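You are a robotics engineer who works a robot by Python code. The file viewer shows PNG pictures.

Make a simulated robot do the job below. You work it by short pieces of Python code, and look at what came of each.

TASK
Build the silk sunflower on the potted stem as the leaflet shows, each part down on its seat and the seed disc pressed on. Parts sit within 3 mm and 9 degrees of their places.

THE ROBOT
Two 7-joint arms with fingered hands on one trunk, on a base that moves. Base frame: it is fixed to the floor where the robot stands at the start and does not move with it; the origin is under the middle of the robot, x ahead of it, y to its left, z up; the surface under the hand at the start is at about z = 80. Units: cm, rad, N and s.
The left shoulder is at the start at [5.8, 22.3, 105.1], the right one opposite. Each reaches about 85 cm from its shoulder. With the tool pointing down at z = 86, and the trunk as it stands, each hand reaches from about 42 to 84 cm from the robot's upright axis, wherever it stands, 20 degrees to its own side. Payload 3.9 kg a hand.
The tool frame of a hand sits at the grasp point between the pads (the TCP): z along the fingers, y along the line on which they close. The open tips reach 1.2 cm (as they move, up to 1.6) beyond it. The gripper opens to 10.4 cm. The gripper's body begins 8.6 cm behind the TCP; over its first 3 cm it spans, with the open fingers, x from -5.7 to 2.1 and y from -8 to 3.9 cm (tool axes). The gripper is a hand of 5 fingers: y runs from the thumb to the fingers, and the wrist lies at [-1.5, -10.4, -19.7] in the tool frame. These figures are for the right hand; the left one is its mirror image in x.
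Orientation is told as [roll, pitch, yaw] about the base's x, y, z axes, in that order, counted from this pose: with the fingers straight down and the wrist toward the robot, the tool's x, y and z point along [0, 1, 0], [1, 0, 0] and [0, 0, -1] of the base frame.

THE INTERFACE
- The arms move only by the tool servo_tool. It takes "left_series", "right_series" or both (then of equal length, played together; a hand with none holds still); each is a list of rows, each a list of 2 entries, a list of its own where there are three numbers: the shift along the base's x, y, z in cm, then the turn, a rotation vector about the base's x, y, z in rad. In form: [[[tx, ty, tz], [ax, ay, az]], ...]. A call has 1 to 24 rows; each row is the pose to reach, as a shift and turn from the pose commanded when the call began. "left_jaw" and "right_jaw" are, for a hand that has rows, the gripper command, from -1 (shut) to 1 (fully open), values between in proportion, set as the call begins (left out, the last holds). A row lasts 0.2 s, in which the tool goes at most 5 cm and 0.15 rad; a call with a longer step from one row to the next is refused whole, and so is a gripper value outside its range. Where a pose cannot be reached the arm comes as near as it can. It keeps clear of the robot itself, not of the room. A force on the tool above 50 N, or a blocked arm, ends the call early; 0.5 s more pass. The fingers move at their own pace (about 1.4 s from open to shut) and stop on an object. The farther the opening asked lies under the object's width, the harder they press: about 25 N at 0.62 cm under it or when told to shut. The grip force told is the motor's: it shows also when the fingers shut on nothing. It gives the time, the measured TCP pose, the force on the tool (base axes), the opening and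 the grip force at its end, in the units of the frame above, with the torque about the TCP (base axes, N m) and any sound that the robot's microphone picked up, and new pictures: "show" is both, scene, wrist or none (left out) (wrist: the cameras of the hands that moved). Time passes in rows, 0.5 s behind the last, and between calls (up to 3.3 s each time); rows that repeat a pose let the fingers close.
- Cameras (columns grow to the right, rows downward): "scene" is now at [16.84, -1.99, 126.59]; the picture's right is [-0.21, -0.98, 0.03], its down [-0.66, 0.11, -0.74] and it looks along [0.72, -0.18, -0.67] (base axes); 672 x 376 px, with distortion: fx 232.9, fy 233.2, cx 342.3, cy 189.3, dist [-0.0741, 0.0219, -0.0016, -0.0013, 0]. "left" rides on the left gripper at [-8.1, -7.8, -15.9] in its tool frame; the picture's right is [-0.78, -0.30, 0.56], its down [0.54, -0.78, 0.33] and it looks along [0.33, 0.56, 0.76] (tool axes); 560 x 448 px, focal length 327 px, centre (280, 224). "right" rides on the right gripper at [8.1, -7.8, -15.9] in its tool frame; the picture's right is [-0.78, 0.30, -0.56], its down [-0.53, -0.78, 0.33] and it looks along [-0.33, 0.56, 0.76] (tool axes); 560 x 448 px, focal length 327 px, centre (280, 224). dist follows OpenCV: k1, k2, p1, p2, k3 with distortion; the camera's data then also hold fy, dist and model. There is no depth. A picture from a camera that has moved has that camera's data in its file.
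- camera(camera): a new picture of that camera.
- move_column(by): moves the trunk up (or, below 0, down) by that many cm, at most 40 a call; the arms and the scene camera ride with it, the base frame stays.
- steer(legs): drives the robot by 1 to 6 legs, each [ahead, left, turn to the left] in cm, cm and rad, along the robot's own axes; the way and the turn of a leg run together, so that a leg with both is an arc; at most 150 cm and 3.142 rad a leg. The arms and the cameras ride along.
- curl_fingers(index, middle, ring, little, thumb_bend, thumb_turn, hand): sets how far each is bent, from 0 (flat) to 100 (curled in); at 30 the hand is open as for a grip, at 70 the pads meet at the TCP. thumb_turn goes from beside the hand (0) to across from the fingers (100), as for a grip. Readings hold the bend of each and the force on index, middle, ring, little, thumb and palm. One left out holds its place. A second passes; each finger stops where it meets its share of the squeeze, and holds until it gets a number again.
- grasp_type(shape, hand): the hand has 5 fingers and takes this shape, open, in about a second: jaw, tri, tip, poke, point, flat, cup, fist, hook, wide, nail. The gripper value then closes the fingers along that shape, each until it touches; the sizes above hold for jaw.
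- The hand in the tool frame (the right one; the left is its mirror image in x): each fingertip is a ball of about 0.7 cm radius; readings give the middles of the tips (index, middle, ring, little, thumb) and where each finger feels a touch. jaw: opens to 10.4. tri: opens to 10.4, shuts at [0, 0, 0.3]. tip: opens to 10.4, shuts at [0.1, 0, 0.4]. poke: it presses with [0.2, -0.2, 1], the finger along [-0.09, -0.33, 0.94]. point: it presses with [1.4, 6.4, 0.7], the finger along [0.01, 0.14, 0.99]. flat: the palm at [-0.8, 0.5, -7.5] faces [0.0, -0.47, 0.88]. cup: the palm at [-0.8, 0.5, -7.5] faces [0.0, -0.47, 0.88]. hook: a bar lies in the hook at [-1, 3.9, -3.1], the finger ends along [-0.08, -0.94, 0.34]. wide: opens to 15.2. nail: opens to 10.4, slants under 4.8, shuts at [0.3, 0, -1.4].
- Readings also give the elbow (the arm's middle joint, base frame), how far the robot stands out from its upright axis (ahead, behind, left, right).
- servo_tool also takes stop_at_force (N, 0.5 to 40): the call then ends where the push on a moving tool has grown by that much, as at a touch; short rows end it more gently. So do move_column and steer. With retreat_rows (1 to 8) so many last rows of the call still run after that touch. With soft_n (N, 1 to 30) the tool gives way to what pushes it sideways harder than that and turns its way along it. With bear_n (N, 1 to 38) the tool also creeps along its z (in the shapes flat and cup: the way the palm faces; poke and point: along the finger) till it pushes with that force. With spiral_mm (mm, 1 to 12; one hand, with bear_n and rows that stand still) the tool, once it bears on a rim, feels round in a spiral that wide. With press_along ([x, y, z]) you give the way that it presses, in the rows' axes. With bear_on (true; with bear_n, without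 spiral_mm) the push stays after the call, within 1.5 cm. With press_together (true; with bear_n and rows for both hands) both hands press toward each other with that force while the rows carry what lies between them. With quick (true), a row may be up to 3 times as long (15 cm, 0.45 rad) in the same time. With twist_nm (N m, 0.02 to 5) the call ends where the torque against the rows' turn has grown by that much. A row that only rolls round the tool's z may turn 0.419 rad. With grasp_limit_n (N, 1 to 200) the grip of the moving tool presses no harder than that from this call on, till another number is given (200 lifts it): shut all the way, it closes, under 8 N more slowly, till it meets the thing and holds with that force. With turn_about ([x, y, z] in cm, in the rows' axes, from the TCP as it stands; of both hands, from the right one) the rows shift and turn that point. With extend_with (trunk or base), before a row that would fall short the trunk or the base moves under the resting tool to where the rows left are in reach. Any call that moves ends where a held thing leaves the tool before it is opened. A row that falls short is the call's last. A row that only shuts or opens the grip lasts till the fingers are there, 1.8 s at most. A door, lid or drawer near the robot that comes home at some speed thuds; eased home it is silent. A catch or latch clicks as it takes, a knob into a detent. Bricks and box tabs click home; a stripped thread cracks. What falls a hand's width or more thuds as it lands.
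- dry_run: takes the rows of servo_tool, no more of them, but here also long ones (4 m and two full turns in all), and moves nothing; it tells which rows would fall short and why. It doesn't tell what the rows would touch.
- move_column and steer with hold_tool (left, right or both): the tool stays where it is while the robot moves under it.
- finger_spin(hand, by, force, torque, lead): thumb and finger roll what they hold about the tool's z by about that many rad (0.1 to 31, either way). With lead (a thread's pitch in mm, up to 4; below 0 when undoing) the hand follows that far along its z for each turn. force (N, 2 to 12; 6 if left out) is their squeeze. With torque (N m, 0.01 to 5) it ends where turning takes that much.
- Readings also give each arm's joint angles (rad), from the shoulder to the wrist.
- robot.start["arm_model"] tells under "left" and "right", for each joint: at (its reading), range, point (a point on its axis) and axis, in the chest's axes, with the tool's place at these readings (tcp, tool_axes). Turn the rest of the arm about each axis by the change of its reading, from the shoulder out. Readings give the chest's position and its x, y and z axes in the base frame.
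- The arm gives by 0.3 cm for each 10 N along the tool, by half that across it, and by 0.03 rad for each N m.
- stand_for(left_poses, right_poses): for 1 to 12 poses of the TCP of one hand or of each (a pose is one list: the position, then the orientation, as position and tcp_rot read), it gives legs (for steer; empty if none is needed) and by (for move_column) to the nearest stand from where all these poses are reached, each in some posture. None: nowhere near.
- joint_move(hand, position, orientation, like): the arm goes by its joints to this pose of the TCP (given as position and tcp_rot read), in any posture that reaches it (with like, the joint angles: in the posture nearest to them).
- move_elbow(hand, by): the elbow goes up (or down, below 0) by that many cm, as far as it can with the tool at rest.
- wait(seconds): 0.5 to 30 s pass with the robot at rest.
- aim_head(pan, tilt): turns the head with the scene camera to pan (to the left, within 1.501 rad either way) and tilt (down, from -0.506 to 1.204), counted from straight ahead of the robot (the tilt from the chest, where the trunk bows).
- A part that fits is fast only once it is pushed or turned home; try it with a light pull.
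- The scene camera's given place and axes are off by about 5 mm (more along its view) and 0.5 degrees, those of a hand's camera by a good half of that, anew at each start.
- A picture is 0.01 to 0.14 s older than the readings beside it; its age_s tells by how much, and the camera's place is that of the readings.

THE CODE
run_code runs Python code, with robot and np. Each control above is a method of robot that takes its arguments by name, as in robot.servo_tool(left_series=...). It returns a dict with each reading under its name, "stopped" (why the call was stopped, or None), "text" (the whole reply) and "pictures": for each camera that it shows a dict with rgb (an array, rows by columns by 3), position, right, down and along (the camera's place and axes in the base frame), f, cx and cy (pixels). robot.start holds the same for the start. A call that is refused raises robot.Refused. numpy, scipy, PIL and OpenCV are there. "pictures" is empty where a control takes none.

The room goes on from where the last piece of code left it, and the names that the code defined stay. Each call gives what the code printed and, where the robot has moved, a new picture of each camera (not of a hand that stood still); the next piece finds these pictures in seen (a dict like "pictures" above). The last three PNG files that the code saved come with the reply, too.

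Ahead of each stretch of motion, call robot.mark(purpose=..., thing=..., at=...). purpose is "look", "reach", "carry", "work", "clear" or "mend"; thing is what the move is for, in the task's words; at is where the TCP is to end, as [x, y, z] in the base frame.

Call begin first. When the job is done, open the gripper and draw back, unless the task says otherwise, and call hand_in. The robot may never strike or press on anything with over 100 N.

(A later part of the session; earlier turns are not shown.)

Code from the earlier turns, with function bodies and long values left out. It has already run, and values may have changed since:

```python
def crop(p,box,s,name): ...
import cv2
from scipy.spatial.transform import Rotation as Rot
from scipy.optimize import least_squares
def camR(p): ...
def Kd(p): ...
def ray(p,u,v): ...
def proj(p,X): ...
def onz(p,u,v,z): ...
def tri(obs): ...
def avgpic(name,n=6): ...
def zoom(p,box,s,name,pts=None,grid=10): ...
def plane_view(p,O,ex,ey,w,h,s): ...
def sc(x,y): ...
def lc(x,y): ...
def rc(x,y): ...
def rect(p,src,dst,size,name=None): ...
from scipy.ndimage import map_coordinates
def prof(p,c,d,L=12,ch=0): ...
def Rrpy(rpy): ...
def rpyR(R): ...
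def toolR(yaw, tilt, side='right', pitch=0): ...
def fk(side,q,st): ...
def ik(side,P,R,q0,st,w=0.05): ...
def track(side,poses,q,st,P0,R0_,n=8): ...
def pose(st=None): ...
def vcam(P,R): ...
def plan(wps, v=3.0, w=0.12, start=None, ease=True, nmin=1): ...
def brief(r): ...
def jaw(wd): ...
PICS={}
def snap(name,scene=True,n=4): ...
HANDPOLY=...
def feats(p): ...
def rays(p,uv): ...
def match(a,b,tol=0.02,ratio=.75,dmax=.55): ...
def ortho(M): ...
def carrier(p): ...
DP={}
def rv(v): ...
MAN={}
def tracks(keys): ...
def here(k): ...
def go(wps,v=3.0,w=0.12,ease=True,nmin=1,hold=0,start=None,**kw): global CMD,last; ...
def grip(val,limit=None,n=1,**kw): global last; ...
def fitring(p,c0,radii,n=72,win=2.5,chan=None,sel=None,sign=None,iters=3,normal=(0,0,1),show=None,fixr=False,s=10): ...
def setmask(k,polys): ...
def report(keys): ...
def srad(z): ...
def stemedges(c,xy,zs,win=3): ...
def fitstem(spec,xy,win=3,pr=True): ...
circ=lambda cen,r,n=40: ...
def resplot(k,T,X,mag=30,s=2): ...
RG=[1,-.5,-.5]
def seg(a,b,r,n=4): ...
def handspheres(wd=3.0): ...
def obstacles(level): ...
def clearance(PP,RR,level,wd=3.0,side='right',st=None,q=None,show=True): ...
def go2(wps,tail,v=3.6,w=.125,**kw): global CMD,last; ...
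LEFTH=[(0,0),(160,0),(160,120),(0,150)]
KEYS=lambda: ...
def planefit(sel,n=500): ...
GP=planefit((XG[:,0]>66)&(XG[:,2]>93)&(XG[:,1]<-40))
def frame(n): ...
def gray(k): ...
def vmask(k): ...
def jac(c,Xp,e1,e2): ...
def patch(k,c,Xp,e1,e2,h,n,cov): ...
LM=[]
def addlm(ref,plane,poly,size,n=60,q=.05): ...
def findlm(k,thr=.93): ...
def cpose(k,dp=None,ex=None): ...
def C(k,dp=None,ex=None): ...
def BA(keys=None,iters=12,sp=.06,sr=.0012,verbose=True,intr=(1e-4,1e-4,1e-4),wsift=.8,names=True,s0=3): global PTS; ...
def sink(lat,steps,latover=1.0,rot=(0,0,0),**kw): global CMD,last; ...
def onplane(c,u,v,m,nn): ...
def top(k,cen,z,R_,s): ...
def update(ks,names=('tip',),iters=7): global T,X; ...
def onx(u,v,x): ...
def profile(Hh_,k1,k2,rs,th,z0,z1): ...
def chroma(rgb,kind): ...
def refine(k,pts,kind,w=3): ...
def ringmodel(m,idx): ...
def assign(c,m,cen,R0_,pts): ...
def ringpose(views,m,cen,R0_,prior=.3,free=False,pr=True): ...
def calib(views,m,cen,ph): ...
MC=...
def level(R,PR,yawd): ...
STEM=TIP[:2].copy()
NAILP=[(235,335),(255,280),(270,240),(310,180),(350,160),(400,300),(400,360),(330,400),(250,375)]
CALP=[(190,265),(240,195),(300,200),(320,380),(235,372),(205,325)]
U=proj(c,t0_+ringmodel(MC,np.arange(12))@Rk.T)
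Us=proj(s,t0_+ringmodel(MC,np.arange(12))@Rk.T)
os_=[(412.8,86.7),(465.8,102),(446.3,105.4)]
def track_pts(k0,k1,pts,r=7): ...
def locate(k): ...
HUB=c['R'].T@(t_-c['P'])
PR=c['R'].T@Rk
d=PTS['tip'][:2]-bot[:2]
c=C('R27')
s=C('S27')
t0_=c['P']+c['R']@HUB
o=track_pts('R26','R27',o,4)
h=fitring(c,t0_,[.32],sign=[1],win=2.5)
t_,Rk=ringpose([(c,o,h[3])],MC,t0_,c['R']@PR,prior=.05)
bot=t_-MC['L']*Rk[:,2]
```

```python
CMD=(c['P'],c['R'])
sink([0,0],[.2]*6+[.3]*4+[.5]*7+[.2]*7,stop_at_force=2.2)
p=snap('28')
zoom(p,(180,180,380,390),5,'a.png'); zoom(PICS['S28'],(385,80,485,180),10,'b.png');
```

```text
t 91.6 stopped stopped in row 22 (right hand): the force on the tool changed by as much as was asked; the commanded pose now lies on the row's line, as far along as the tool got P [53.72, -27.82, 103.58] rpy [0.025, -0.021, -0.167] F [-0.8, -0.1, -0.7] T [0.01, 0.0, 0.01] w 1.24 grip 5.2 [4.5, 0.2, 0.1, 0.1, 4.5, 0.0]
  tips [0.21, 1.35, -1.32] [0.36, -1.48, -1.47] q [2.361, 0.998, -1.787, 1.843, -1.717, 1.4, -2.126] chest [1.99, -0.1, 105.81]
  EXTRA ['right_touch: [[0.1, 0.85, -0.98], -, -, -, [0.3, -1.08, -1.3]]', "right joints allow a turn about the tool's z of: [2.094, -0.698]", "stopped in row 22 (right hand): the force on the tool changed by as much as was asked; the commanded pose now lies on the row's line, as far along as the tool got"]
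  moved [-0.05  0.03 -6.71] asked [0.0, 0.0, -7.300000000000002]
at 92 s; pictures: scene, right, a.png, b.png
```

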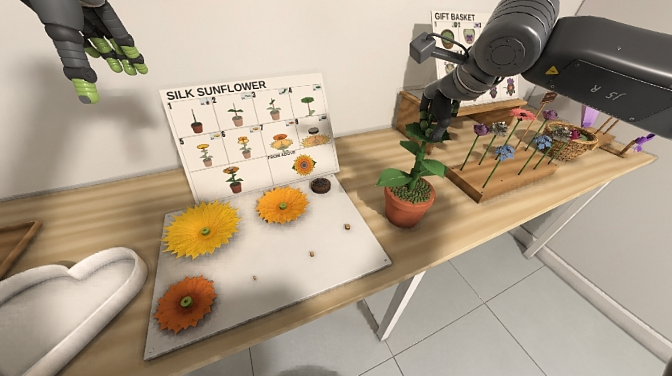

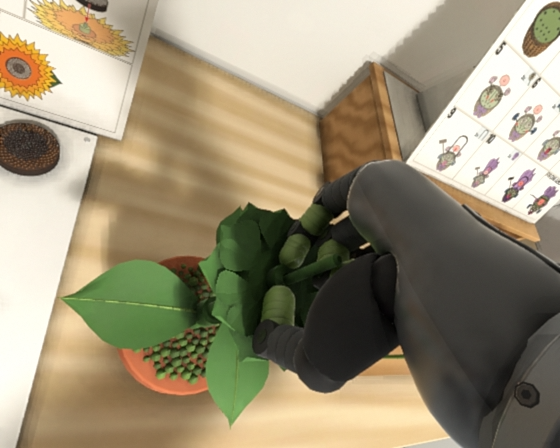

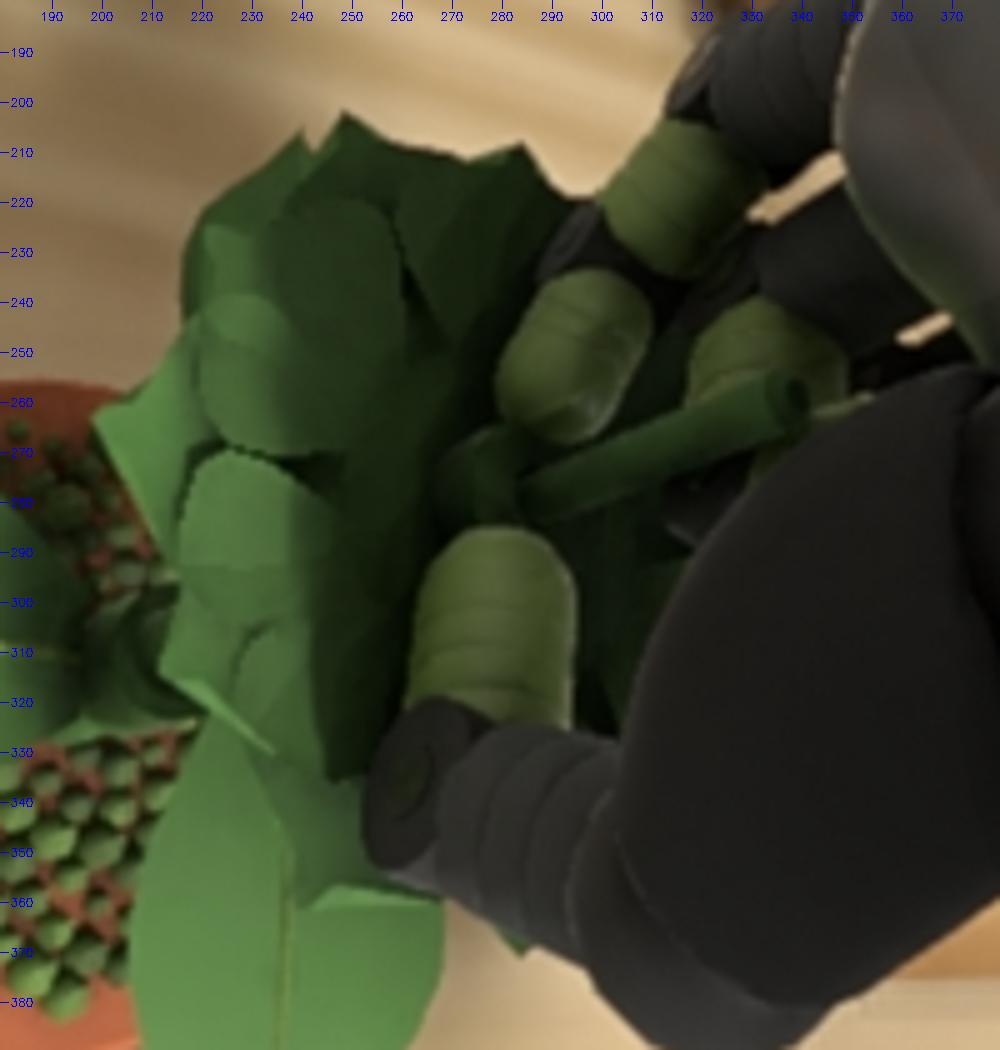

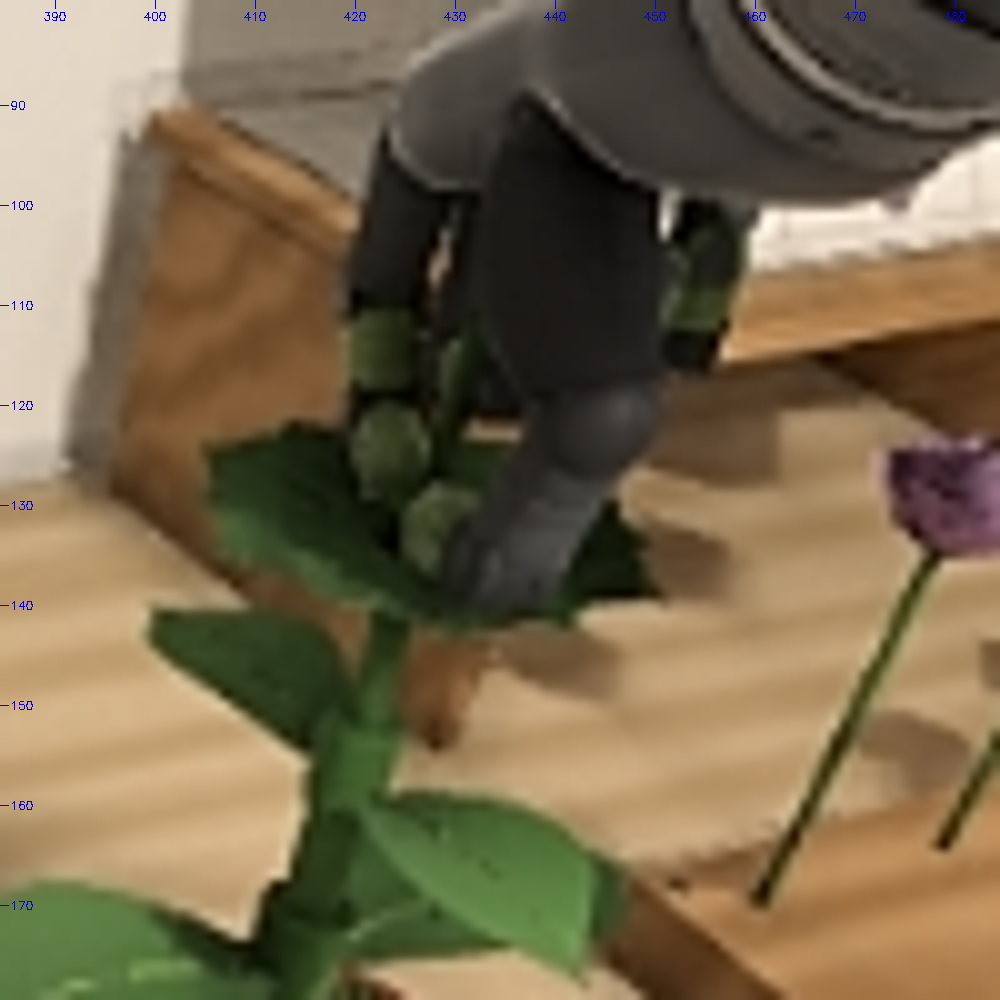

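```python
robot.mark(purpose='clear',thing='green calyx',at=[53.7,-28.1,110.3])
c=C('R28'); CMD=(c['P'],c['R'])
last=robot.servo_tool(right_series=[[[0,0,0],[0,0,0]],[[0,-.05,.1],[0,0,0]],[[0,-.15,.3],[0,0,0]]],right_jaw=jaw(2.75)); brief(last)
CMD=(CMD[0]+[0,-.15,.3],CMD[1])
p=snap('29')
zoom(p,(180,180,380,390),5,'a.png')
HY=PTS['yellowhub'].copy(); RY=toolR(9,2.5); GY=np.r_[HY[:2],82.0]-RY@[.22,-.1,-1.45]; print(GY)
wp=[(CMD[0]+[0,-.25,3],CMD[1]),(CMD[0]+[0,-.25,6.3],CMD[1]),([52,-23,112],toolR(-7,2)),([49,-8,107],toolR(0,2)),([51.5,11,96],toolR(7,2.5)),(GY+[-.5,-2,8],RY),(GY+[0,0,5.5],RY)]
rows,PP,RR=plan(wp,v=4.1,start=CMD); print(len(rows),robot.dry_run(right_series=rows+[[(GY-CMD[0]).tolist(),rows[-1][1]]])['text'].split('\n')[:-1]); clearance(PP,RR,3,wd=3);
print(last['left_position'])
```

```text
t 93.6 stopped None P [53.79, -27.9, 104.03] rpy [0.025, -0.024, -0.168] F [0.2, 0.0, 0.4] T [-0.03, -0.01, -0.01] w 2.75 grip 0.1 [0.1, 0.0, 0.0, 0.0, 0.0, 0.0]
  tips [0.18, 2.15, -1.47] [0.31, -2.17, -1.38] q [2.363, 0.998, -1.784, 1.836, -1.714, 1.403, -2.135] chest [1.99, -0.1, 105.82]
  EXTRA ["right joints allow a turn about the tool's z of: [2.094, -0.698]"]
[55.54  21.45  80.542]
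20 ['every row is in reach']
[ 53.8 -28.2 106.1] [  1.  -1. -10.] hand -0.6 arm 13.4 ik 0.0 [ 2.39  0.98 -1.77  1.79 -1.68  1.43 -2.17] el [ 22. -48. 117.]
[ 53.8 -28.2 108.8] [  1.  -1. -10.] hand 0.6 arm 15.7 ik 0.0 [ 2.42  0.95 -1.75  1.73 -1.64  1.47 -2.21] el [ 22. -48. 118.]
[ 53.6 -27.9 110.8] [ 2. -1. -9.] hand 1.1 arm 17.5 ik 0.0 [ 2.45  0.92 -1.73  1.68 -1.61  1.5  -2.24] el [ 22. -47. 119.]
[ 52.5 -24.7 111.8] [ 2. -0. -8.] hand 2.6 arm 19.0 ik 0.0 [ 2.46  0.87 -1.71  1.7  -1.57  1.53 -2.19] el [ 23. -46. 120.]
[ 51.6 -21.4 111.9] [ 2.  0. -6.] hand 4.3 arm 19.5 ik 0.0 [ 2.47  0.82 -1.7   1.73 -1.54  1.53 -2.13] el [ 24. -45. 121.]
[ 50.7 -18.1 111.2] [ 2.  0. -5.] hand 5.4 arm 19.5 ik 0.0 [ 2.46  0.77 -1.69  1.77 -1.54  1.52 -2.06] el [ 24. -44. 122.]
[ 49.8 -14.6 109.9] [ 2.  0. -3.] hand 7.6 arm 19.2 ik 0.0 [ 2.45  0.71 -1.68  1.82 -1.54  1.5  -1.97] el [ 26. -42. 122.]
[ 49.2 -11.  108.3] [ 2.  0. -1.] hand 8.6 arm 18.5 ik 0.0 [ 2.43  0.64 -1.68  1.85 -1.55  1.47 -1.9 ] el [ 27. -40. 123.]
[ 49.   -7.5 106.8] [2. 0. 0.] hand 10.8 arm 18.0 ik 0.0 [ 2.4   0.56 -1.69  1.85 -1.58  1.44 -1.83] el [ 28. -38. 123.]
[ 49.1  -4.  105.2] [2. 0. 1.] hand 13.5 arm 17.2 ik 0.0 [ 2.37  0.47 -1.69  1.83 -1.6   1.41 -1.78] el [ 30. -35. 123.]
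[ 49.5  -0.5 103.3] [2. 0. 3.] hand 16.6 arm 16.2 ik 0.0 [ 2.34  0.38 -1.7   1.8  -1.64  1.38 -1.73] el [ 32. -33. 123.]
[ 49.9   2.9 101.4] [2. 0. 4.] hand 18.3 arm 14.5 ik 0.0 [ 2.3   0.28 -1.72  1.75 -1.67  1.35 -1.7 ] el [ 33. -30. 122.]
[50.5  6.1 99.4] [2. 0. 5.] hand 20.1 arm 13.0 ik 0.0 [ 2.26  0.19 -1.73  1.68 -1.71  1.31 -1.68] el [ 34. -27. 121.]
[51.1  9.1 97.3] [2. 0. 6.] hand 22.1 arm 11.8 ik 0.0 [ 2.21  0.11 -1.75  1.61 -1.74  1.28 -1.67] el [ 35. -24. 120.]
[51.7 11.9 95.3] [2. 0. 7.] hand 24.3 arm 11.1 ik 0.0 [ 2.17  0.02 -1.77  1.53 -1.77  1.25 -1.67] el [ 36. -21. 119.]
[52.7 14.4 93.4] [2. 0. 8.] hand 26.5 arm 10.7 ik 0.0 [ 2.13 -0.05 -1.79  1.43 -1.79  1.22 -1.69] el [ 36. -19. 117.]
[53.8 16.6 91.4] [3. 0. 8.] hand 28.3 arm 10.6 ik 0.0 [ 2.08 -0.13 -1.81  1.32 -1.81  1.19 -1.71] el [ 36. -16. 116.]
[54.7 18.5 89.5] [2. 0. 9.] hand 29.6 arm 10.9 ik 0.0 [ 2.03 -0.2  -1.83  1.22 -1.82  1.16 -1.74] el [ 36. -14. 114.]
[55.2 20.1 87.7] [2. 0. 9.] hand 30.8 arm 11.6 ik 0.0 [ 1.99 -0.25 -1.85  1.14 -1.83  1.14 -1.76] el [ 36. -12. 113.]
[55.5 21.5 86. ] [2. 0. 9.] hand 31.7 arm 12.4 ik 0.0 [ 1.95 -0.31 -1.87  1.06 -1.85  1.12 -1.77] el [ 36. -11. 111.]
[52.36, 20.47, 116.65]
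at 94 s; pictures: scene, right, a.png
```

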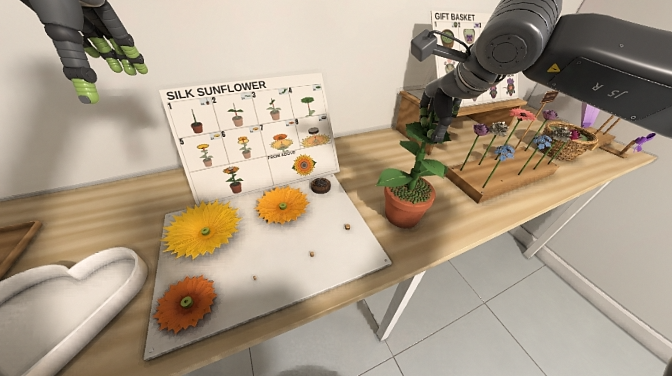

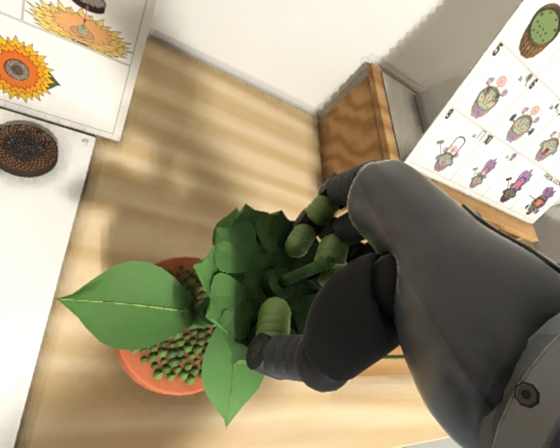

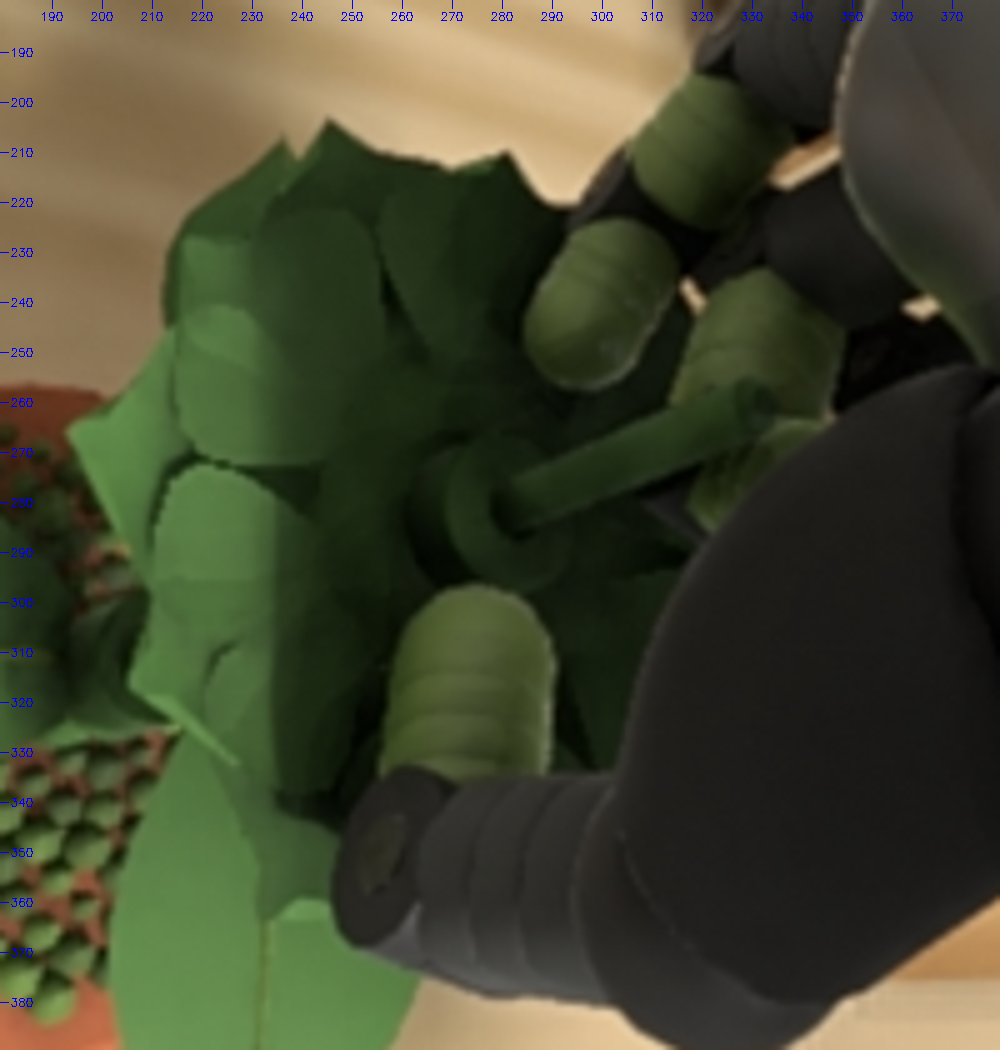

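```python
RY=toolR(33,2.5); GY=np.r_[HY[:2],82.0]-RY@[.22,-.1,-1.45]
wp=[(CMD[0]+[0,-.25,3],CMD[1]),(CMD[0]+[0,-.25,6.5],CMD[1]),([52,-23,112],toolR(-5,2)),([49,-8,107],toolR(8,2)),([51.5,11,96],toolR(25,2.5)),(GY+[-.5,-2,8],RY),(GY+[0,0,5.5],RY)]
rows,PP,RR=plan(wp,v=4.1,start=CMD); n=len(rows)+3; print(n)
sL=np.clip(np.arange(1,n+1)/14,0,1); sL=3*sL**2-2*sL**3
lrows=[[(np.array([-6,22,0])*a).tolist(),[0,0,.25*a]] for a in sL]
print(robot.dry_run(right_series=rows+[[(GY-CMD[0]).tolist(),rows[-1][1]]]*3,left_series=lrows)['text'].split('\n')[0]); q=clearance(PP,RR,3,wd=3,show=False); print(q)
robot.mark(purpose='reach',thing='yellow petal ring',at=GY.round(1).tolist())
go2(wp,[1.1,.8,.6],v=4.1,left_series=lrows)
print(last['left_position'])
p=snap('30')
zoom(p,(0,0,560,448),2,'a.png',grid=40);
```

```text
23
every row is in reach
[ 1.892 -0.194 -1.791  1.104 -1.779  0.925 -2.254]
t 99.3 stopped None P [55.57, 21.48, 83.75] rpy [0.044, 0.005, 0.573] F [0.4, -0.3, 0.0] T [0.0, 0.01, 0.02] w 2.8 grip 0.0 [0.0, 0.1, 0.0, 0.0, 0.0, 0.0]
  tips [0.18, 2.15, -1.47] [0.19, -2.16, -1.51] q [1.74, -0.173, -1.642, 1.115, -1.977, 1.014, -2.271] chest [1.98, 0.31, 105.91]
  EXTRA ["left joints allow a turn about the tool's z of: [1.571, -1.396]", "right joints allow a turn about the tool's z of: [0.698, -0.349]"]
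  cmd [55.585 21.512 83.542] [0.044 0.    0.576]
[46.18, 42.38, 116.77]
at 99 s; pictures: scene, right, left, a.png
```

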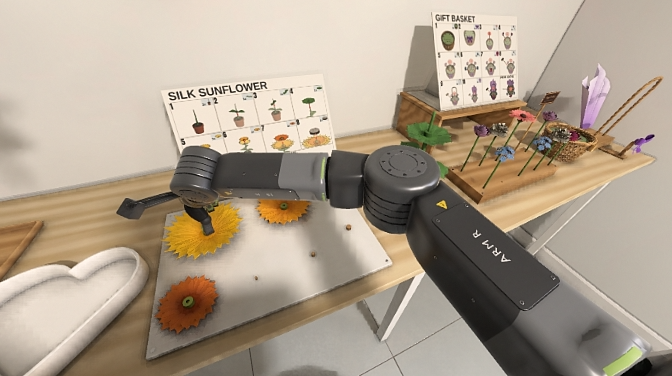

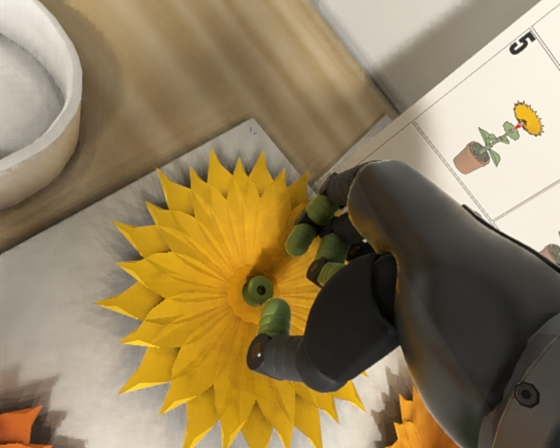

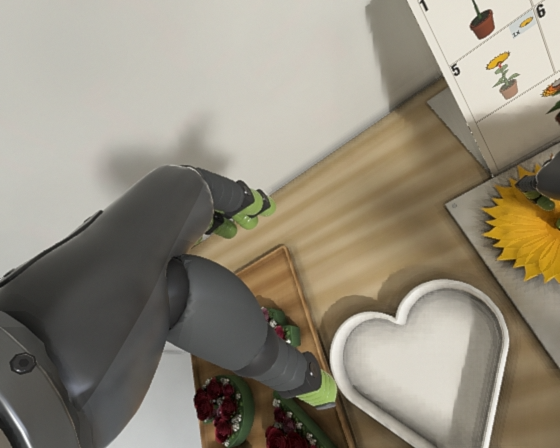

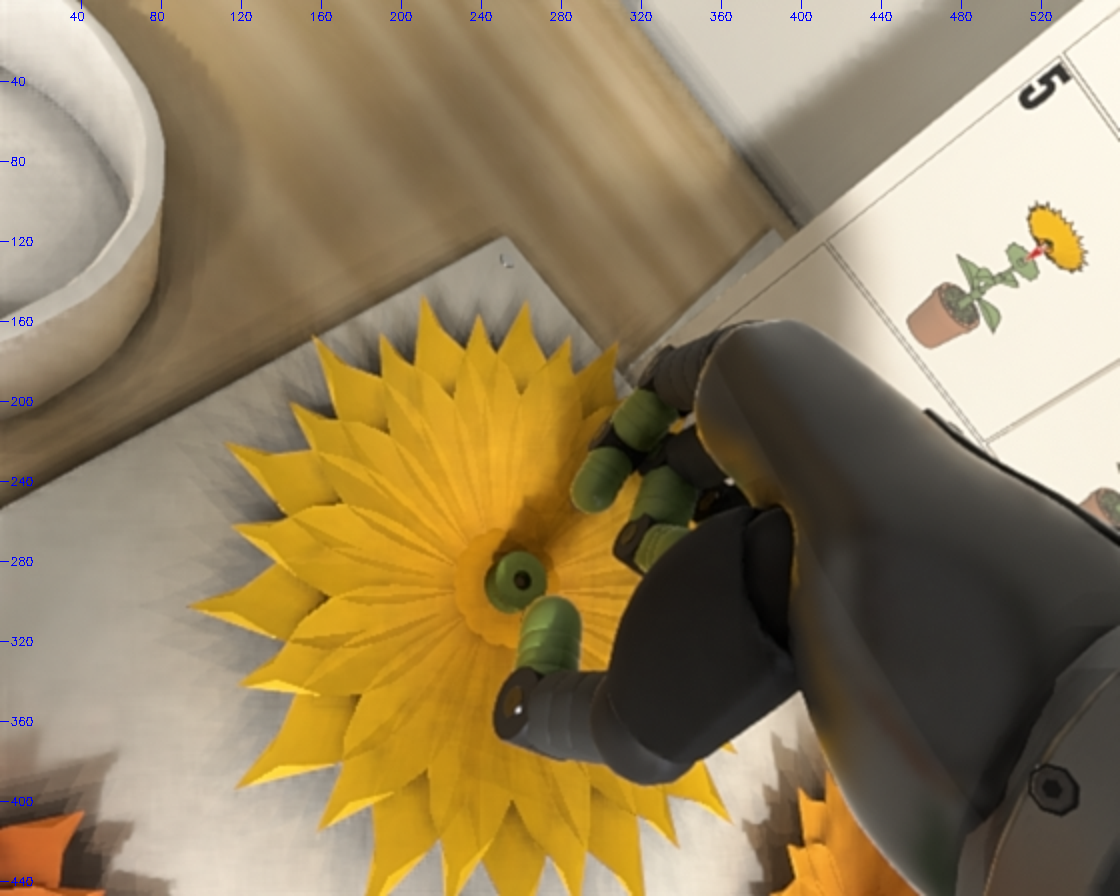

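```python
print(last['right_elbow'])
for k in ('R27','S27','R28','S28','S29','S30'): PICS[k]['skip']=True
setmask('R29',[NAILP,CALP]); setmask('R30',[NAILP])
def tipfind(k,U,cen,kind,R_=5):
    """outermost point of the part's colour near each predicted tip"""
    g=chroma(PICS[k]['rgb'],kind); m=np.ones(g.shape,np.uint8)
    if k[0]=='R': cv2.fillPoly(m,[HANDPOLY,np.array(NAILP,np.int32)][:1],0); cv2.fillPoly(m,[np.array(NAILP,np.int32)],0)
    out=[]
    for u in U:
        d=(u-cen)/np.linalg.norm(u-cen); n=np.array([-d[1],d[0]])
        if not(5<u[0]<g.shape[1]-5 and 5<u[1]<g.shape[0]-5) or m[int(u[1]),int(u[0])]==0: continue
        a,b=np.meshgrid(np.arange(-R_-4,R_+2,.1),np.arange(-R_,R_+.01,.1)); q=u+a[...,None]*d+b[...,None]*n
        v=map_coordinates(g,[q[...,1],q[...,0]],order=3,mode='nearest',prefilter=False)
        hi=np.percentile(v[:,:15],90); lo=np.median(v[:,-10:])
        if hi-lo<25 or v[:,-5:].max()>lo+.4*(hi-lo): continue
        ins=v>lo+.35*(hi-lo); j=np.where(ins.any(0))[0].max(); i=np.where(ins[:,max(j-4,0)])[0]
        if not len(i) or i.min()==0 or i.max()==len(b)-1: continue
        out.append(u+a[0,j]*d+b[i,0].mean()*n)
    return np.array(out)
c=C('R30'); h=fitring(c,onz(c,260.5,289.3,82.1),[.32,.92],sign=[1,0],win=2); h=fitring(c,h[0],[.31],sign=[1],win=1.5); print(h)
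MAN['yellowhub'].append(('R30',*h[3])); MAN['tip'].append(('R29',329.7,261.3))
update(['R29','R30'],names=('tip','yellowhub'))
HY=PTS['yellowhub'].copy()
MY=dict(n=15,r1=9.15,r2=8.25,h1=1.4,h2=1.5,L=1.0)
views=[]
for k in ('R30','L0','R18'):
    c=C(k); U=proj(c,HY+ringmodel(MY,np.arange(30))@rv([0,0,np.radians(11.8)]).T); o=tipfind(k,U,proj(c,HY+[0,0,1.4]),'warm',7 if k=='R30' else 4); print(k,len(o)); views.append((c,o,HY))
MY,ph=calib(views,MY,HY,[11.8]*3)
c=C('R30'); zoom(c,(80,130,400,448),4,'a.png',pts=np.vstack([views[0][1],proj(c,HY+ringmodel(MY,np.arange(30))@rv([0,0,np.radians(ph[0])]).T)]))
ringpose([(c,views[0][1],h[3])],MY,HY,rv([0,0,np.radians(ph[0])]))
```

```text
[37.41, -14.82, 105.64]
(array([55.53 , 21.464, 82.1  ]), array([0.308]), np.float64(0.002724335274618489), array([260.728, 289.681]))
right [-0.005 -0.108  0.037] [-1.1  0.7 -3.1 -0.4 -4.9 -4.7 -0.5] sd [0.04 0.03 0.08] [0.7 0.6 0.9 0.9 1.4 1.6 0.5]
left [-0.326 -0.106 -0.413] [ 3.9  0.3  1.3 -1.3 -5.4 -5.1  0. ] sd [0.09 0.11 0.12] [1.9 1.6 1.6 1.8 1.9 1.9 0.9]
scene [-0.419  0.743 -0.025] [-1.7  5.4  0.  -0.  -0.5 -1.6 -0.8] sd [0.07 0.09 0.12] [1.3 1.2 0.9 1.6 1.7 1.8 0.7]
R29 lm 67 0.03 sift 310 [-0.05 -0.02 -0.04] [-0.1  1.9  0.2] sd [0.02 0.03 0.02]
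R30 lm 7 0.05 sift 42 [-0.01  0.07 -0.06] [-0.   0.5  0.3] sd [0.04 0.04 0.04]
yellowhub [55.421 21.565 82.233] [0.6, 0.3, 0.2, 0.1]
tip [ 53.662 -27.753 109.062] [0.3, 0.4, 0.5, 0.1, 0.1, 0.1, 0.4, 0.1, 0.1]
R30 16
L0 30
R18 28
[ 8.964  8.264  1.673  1.477 11.884 11.928 11.923] rms 0.7772890791485402
top [55.348 21.583 82.348] axis [ 0.002 -0.001  1.   ] phase 11.9 rms 0.29 sd [0.013 0.006 0.02  0.003 0.004 0.001]
at 99 s; pictures: a.png
```

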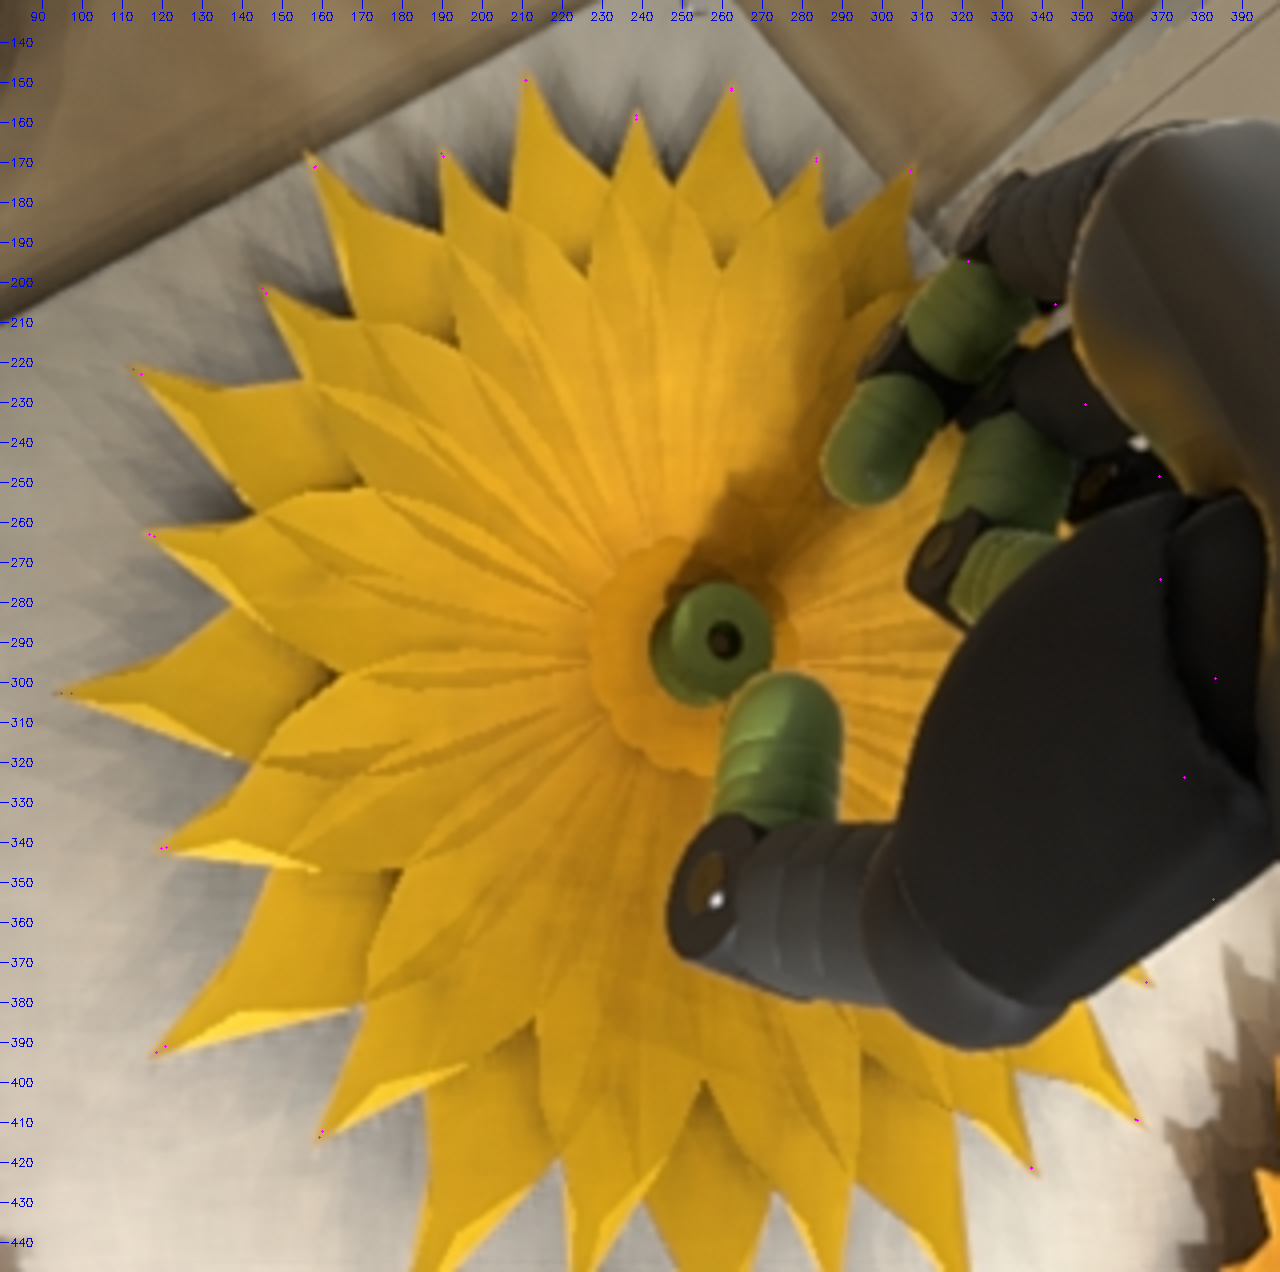

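```python
MY,ph=calib(views[:1],MY,HY,[11.9])
CMD=here('R30'); h=fitring(C('R30'),HY,[.31],sign=[1],win=1.5)
GY=h[0]-CMD[1]@[.22,-.08,-1.45]; d=GY-CMD[0]; print(d)
sink(d[:2],[.5]*4+[.35]+[.15]*8,latover=2.0,stop_at_force=2.5,right_jaw=jaw(2.42))
p=snap('31',scene=False); PICS['R31']['skip']=True; setmask('R31',[NAILP]); locate('R31')
c=C('R31'); f=fitring(c,HY,[.31],sign=[1],win=3); print(f, c['R'].T@(f[0]-c['P']))
zoom(p,(225,215,355,375),7,'a.png');
```

```text
[ 9.04   8.319  1.644  1.487 11.837] rms 0.4924829397237564
[-0.066 -0.044 -2.943]
t 101.5 stopped stopped in row 8 (right hand): the force on the tool changed by as much as was asked; the commanded pose now lies on the row's line, as far along as the tool got P [55.51, 21.59, 81.2] rpy [0.044, 0.005, 0.573] F [1.0, 0.9, 1.9] T [-0.02, 0.07, 0.0] w 2.36 grip 0.1 [1.0, 0.0, 0.0, 0.1, 1.3, 0.0]
  tips [0.14, 1.87, -1.31] [0.16, -2.02, -1.44] q [1.669, -0.173, -1.621, 1.112, -2.056, 1.016, -2.269] chest [1.98, 0.31, 105.87]
  EXTRA ['right_touch: [[-0.16, 3.78, -1.74], -, -, -, [-0.05, -4.48, -1.08]]', "right joints allow a turn about the tool's z of: [0.698, -0.349]", "stopped in row 8 (right hand): the force on the tool changed by as much as was asked; the commanded pose now lies on the row's line, as far along as the tool got"]
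  moved [-0.06  0.11 -2.55] asked [-0.06603610976876695, -0.0444926741009688, -3.5499999999999994]
R31 5 lm [-0.01 -0.01  0.04] [ 0.6 -0.3 -0.3] med 0.07 [55.538 21.475 81.24 ]
(array([55.429, 21.575, 82.233]), array([0.308]), np.float64(0.004406418211678281), array([282.548, 279.21 ])) [ 0.188 -0.041 -0.986]
at 101 s; pictures: scene, right, a.png
```

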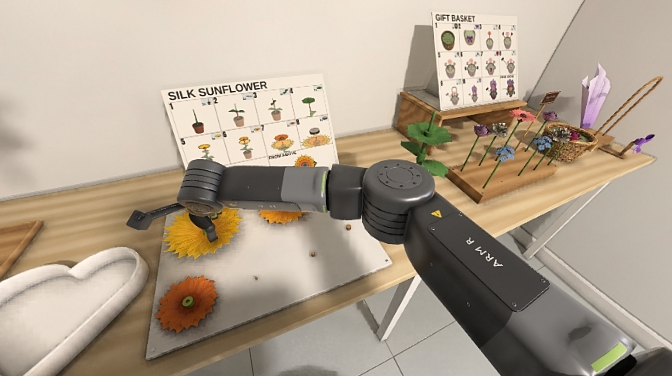

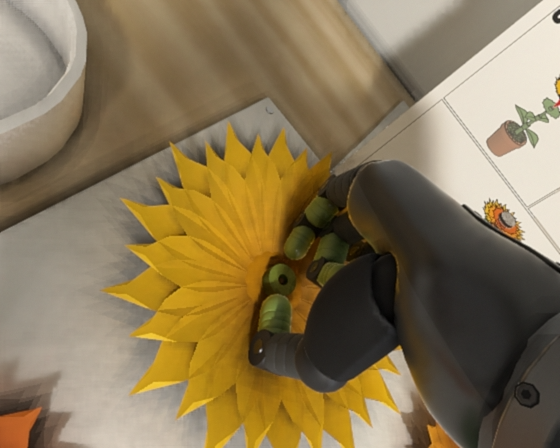

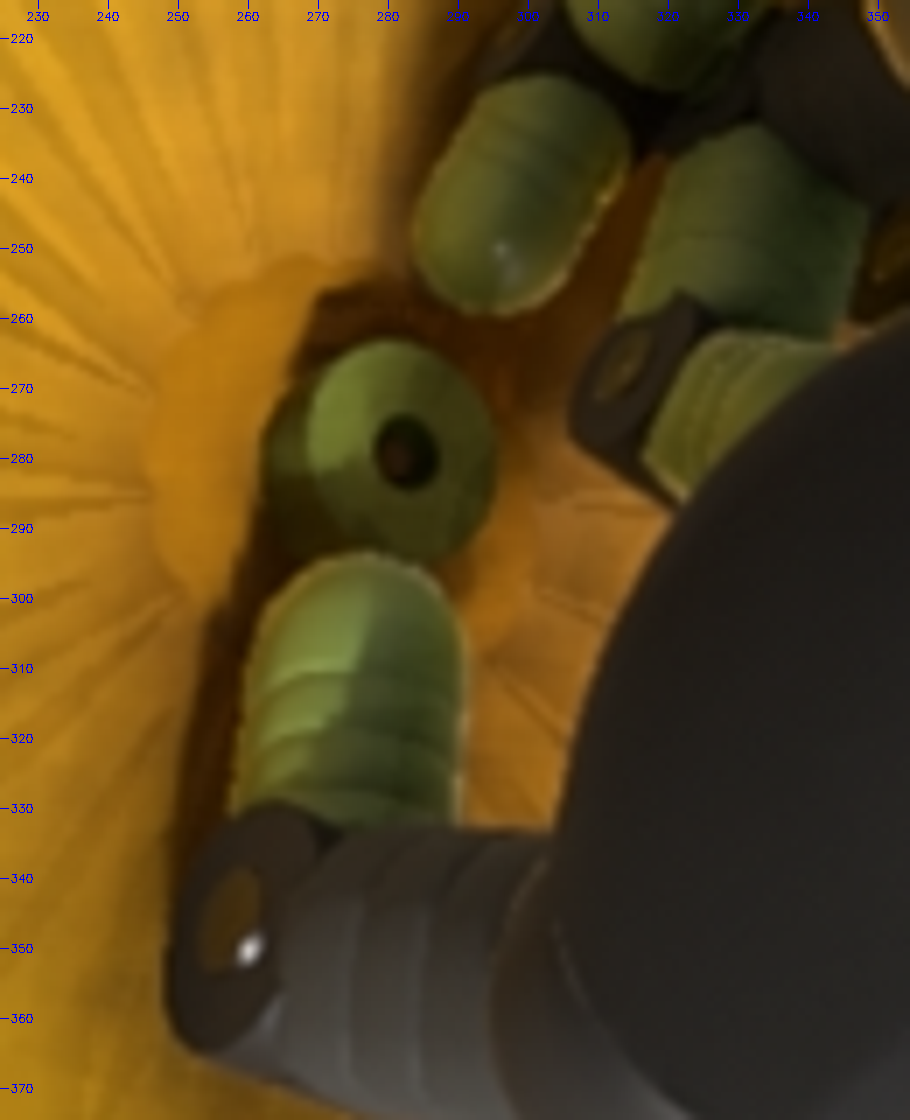

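```python
CMD=(c['P'],c['R']); pp=np.array([.2,-.08,-1.0]); Rn=CMD[1]@rv([.07,0,0])
d=CMD[0]+CMD[1]@pp-Rn@pp-CMD[0]; dr=Rot.from_matrix(Rn@CMD[1].T).as_rotvec(); print(d,dr)
rows=[[(d*.5).tolist(),(dr*.5).tolist()],[d.tolist(),dr.tolist()]]+[[(d-[0,0,.12*k]).tolist(),dr.tolist()] for k in range(1,7)]
last=robot.servo_tool(right_series=rows,stop_at_force=2.5); brief(last)
p=snap('32',scene=False); PICS['R32']['skip']=True; setmask('R32',[NAILP]); locate('R32')
c=C('R32'); f=fitring(c,HY,[.31],sign=[1],win=3); print(f, c['R'].T@(f[0]-c['P']))
zoom(p,(225,215,355,375),7,'a.png');
```

```text
[-0.059 -0.038 -0.003] [-0.038  0.059  0.003]
t 103.0 stopped stopped in row 5 (right hand): the force on the tool changed by as much as was asked; the commanded pose now lies on the row's line, as far along as the tool got P [55.42, 21.56, 81.18] rpy [0.045, 0.071, 0.576] F [0.0, -0.3, 2.1] T [0.05, 0.03, 0.01] w 2.46 grip 0.0 [2.1, 0.0, 0.1, 0.0, 0.5, 0.0]
  tips [0.26, 2.01, -1.36] [0.17, -2.15, -1.43] q [1.672, -0.208, -1.602, 1.03, -1.972, 1.058, -2.358] chest [1.97, 0.3, 105.87]
  EXTRA ['right_touch: [[-0.1, 3.75, -1.56], -, -, -, [-0.08, -4.47, -1.07]]', "right joints allow a turn about the tool's z of: [0.524, -0.349]", "stopped in row 5 (right hand): the force on the tool changed by as much as was asked; the commanded pose now lies on the row's line, as far along as the tool got"]
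R32 2 lm [ 0.01 -0.07  0.07] [ 0.2 -0.3 -0.4] med 0.02 [55.471 21.419 81.292]
(array([55.557, 21.627, 82.233]), array([0.303]), np.float64(0.002876180404763784), array([283.185, 277.056])) [ 0.172  0.118 -0.945]
at 103 s; pictures: scene, right, a.png
```

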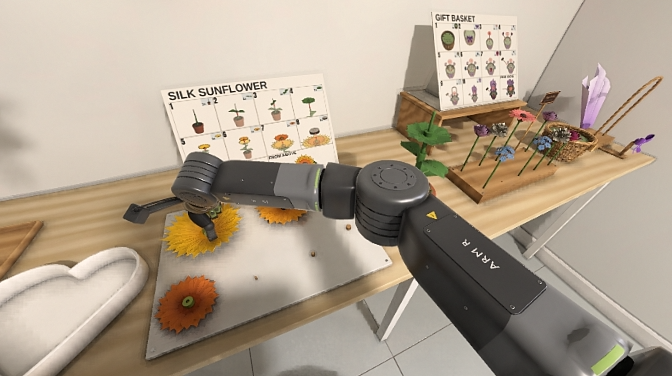

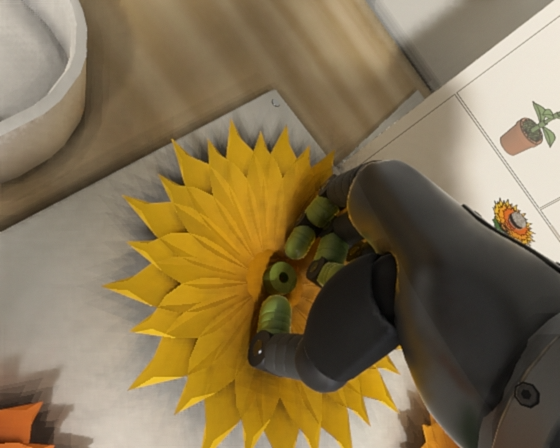

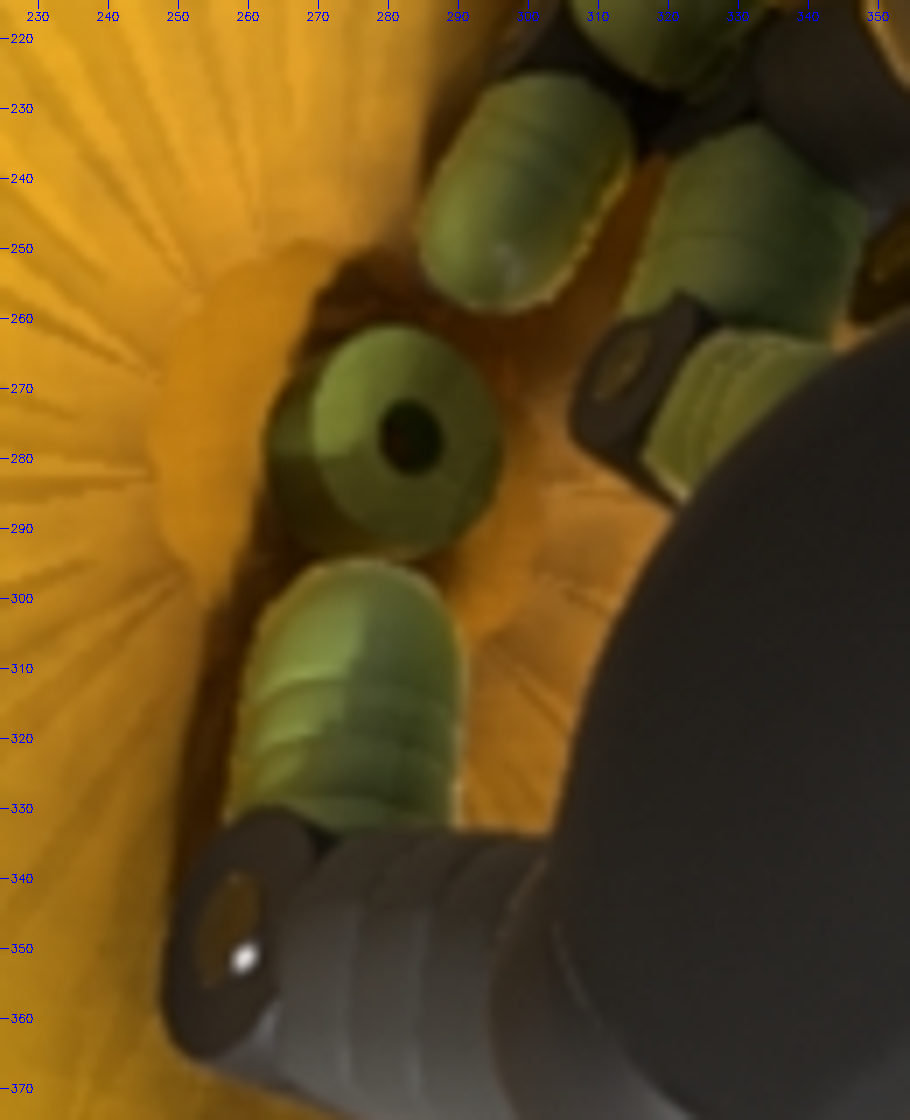

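```python
def partpose(k,m,t0_,R0_,kind='warm',prior=.15,R_=7,extra=()):
    c=C(k); h=fitring(c,t0_,[.31],sign=[1],win=3.5); h=fitring(c,h[0],[.31],sign=[1],win=1.5)
    t_,Rk=h[0],R0_
    for it in range(2):
        o=tipfind(k,proj(c,t_+ringmodel(m,np.arange(2*m['n']))@Rk.T),proj(c,t_+Rk[:,2]*m['h1']),kind,R_ if it==0 else 4)
        t_,Rk=ringpose([(c,o,h[3])]+list(extra),m,t_,Rk,prior=prior,pr=it==1)
    print('  tips',len(o),'in tool',c['R'].T@(t_-c['P']),'axis in tool',c['R'].T@Rk[:,2],'hole r',h[1]); return t_,Rk,o
for k in ('R30','R31','R32'): t_,Rk,o=partpose(k,MY,HY,rv([0,0,np.radians(11.9)]))
```

```text
top [55.416 21.571 82.244] axis [ 0.002 -0.002  1.   ] phase 11.9 rms 0.23 sd [0.012 0.006 0.019 0.002 0.003 0.001]
  tips 16 in tool [ 0.092 -0.152  1.479] axis in tool [ 0.043 -0.004 -0.999] hole r [0.305]
top [55.4   21.583 82.265] axis [-0.005 -0.008  1.   ] phase 12.0 rms 0.27 sd [0.01  0.006 0.015 0.002 0.003 0.001]
  tips 17 in tool [ 0.213 -0.061 -1.017] axis in tool [ 0.042 -0.012 -0.999] hole r [0.308]
top [55.497 21.648 82.32 ] axis [0.036 0.016 0.999] phase 11.7 rms 0.29 sd [0.01  0.006 0.014 0.002 0.003 0.001]
  tips 17 in tool [ 0.226  0.073 -1.027] axis in tool [ 0.04  -0.032 -0.999] hole r [0.303]
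at 103 s; pictures: none, as the robot has not moved
```

```python
c=C('R32'); CMD=(c['P'],c['R']); Rn=toolR(33,2.5)@rv([.012,0,0])
tgt=np.r_[55.43,21.58,82.25]-Rn@[.22,-.08,-1.0]; d=tgt-CMD[0]; dr=Rot.from_matrix(Rn@CMD[1].T).as_rotvec(); print(d,dr)
last=robot.servo_tool(right_series=[[(d*.5+[0,0,.2]).tolist(),(dr*.5).tolist()],[(d+[0,0,.33]).tolist(),dr.tolist()]]); brief(last)
CMD=(tgt+[0,0,.33],Rn)
sink([0,0],[.01,.04]+[.1]*9,stop_at_force=3,right_jaw=jaw(1.8))
p=snap('33',scene=False); PICS['R33']['skip']=True; setmask('R33',[NAILP]); locate('R33')
t_,Rk,o=partpose('R33',MY,HY,rv([0,0,np.radians(11.9)]))
zoom(p,(225,215,355,375),7,'a.png');
```

```text
[ 0.112  0.05  -0.051] [ 0.03  -0.051  0.   ]
t 103.8 stopped None P [55.53, 21.5, 81.53] rpy [0.044, 0.014, 0.576] F [-0.6, -0.5, 0.1] T [0.0, 0.01, 0.02] w 2.41 grip 0.1 [0.0, 0.0, 0.1, 0.0, 0.1, 0.0]
  tips [0.15, 1.99, -1.31] [0.23, -2.01, -1.58] q [1.676, -0.175, -1.618, 1.101, -2.037, 1.021, -2.288] chest [1.99, 0.31, 105.87]
  EXTRA ["right joints allow a turn about the tool's z of: [0.698, -0.349]"]
t 106.6 stopped stopped in row 9 (right hand): the force on the tool changed by as much as was asked; the commanded pose now lies on the row's line, as far along as the tool got P [55.6, 21.66, 81.02] rpy [0.043, 0.014, 0.577] F [0.1, 0.8, 1.3] T [-0.01, -0.01, 0.03] w 1.85 grip 0.0 [1.6, 0.0, 0.1, 0.0, 0.7, 0.1]
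  tips [0.3, 1.58, -1.37] [0.31, -1.61, -1.53] q [1.669, -0.178, -1.623, 1.098, -2.042, 1.014, -2.286] chest [1.98, 0.31, 105.87]
  EXTRA ['right_touch: [[-0.21, 3.56, -1.73], -, -, -, [-0.04, -4.09, -1.2]]', "right joints allow a turn about the tool's z of: [0.698, -0.349]", "stopped in row 9 (right hand): the force on the tool changed by as much as was asked; the commanded pose now lies on the row's line, as far along as the tool got"]
  moved [ 0.07  0.16 -0.51] asked [0.0, 0.0, -0.9499999999999998]
R33 3 lm [ 0.01 -0.07  0.12] [ 0.3 -0.4 -0.4] med 0.01 [55.582 21.483 81.11 ]
top [55.481 21.607 82.268] axis [ 0.005 -0.     1.   ] phase 10.5 rms 0.32 sd [0.01  0.006 0.015 0.002 0.003 0.001]
  tips 17 in tool [ 0.21  -0.033 -1.149] axis in tool [ 0.041 -0.01  -0.999] hole r [0.309]
at 107 s; pictures: scene, right, a.png
```

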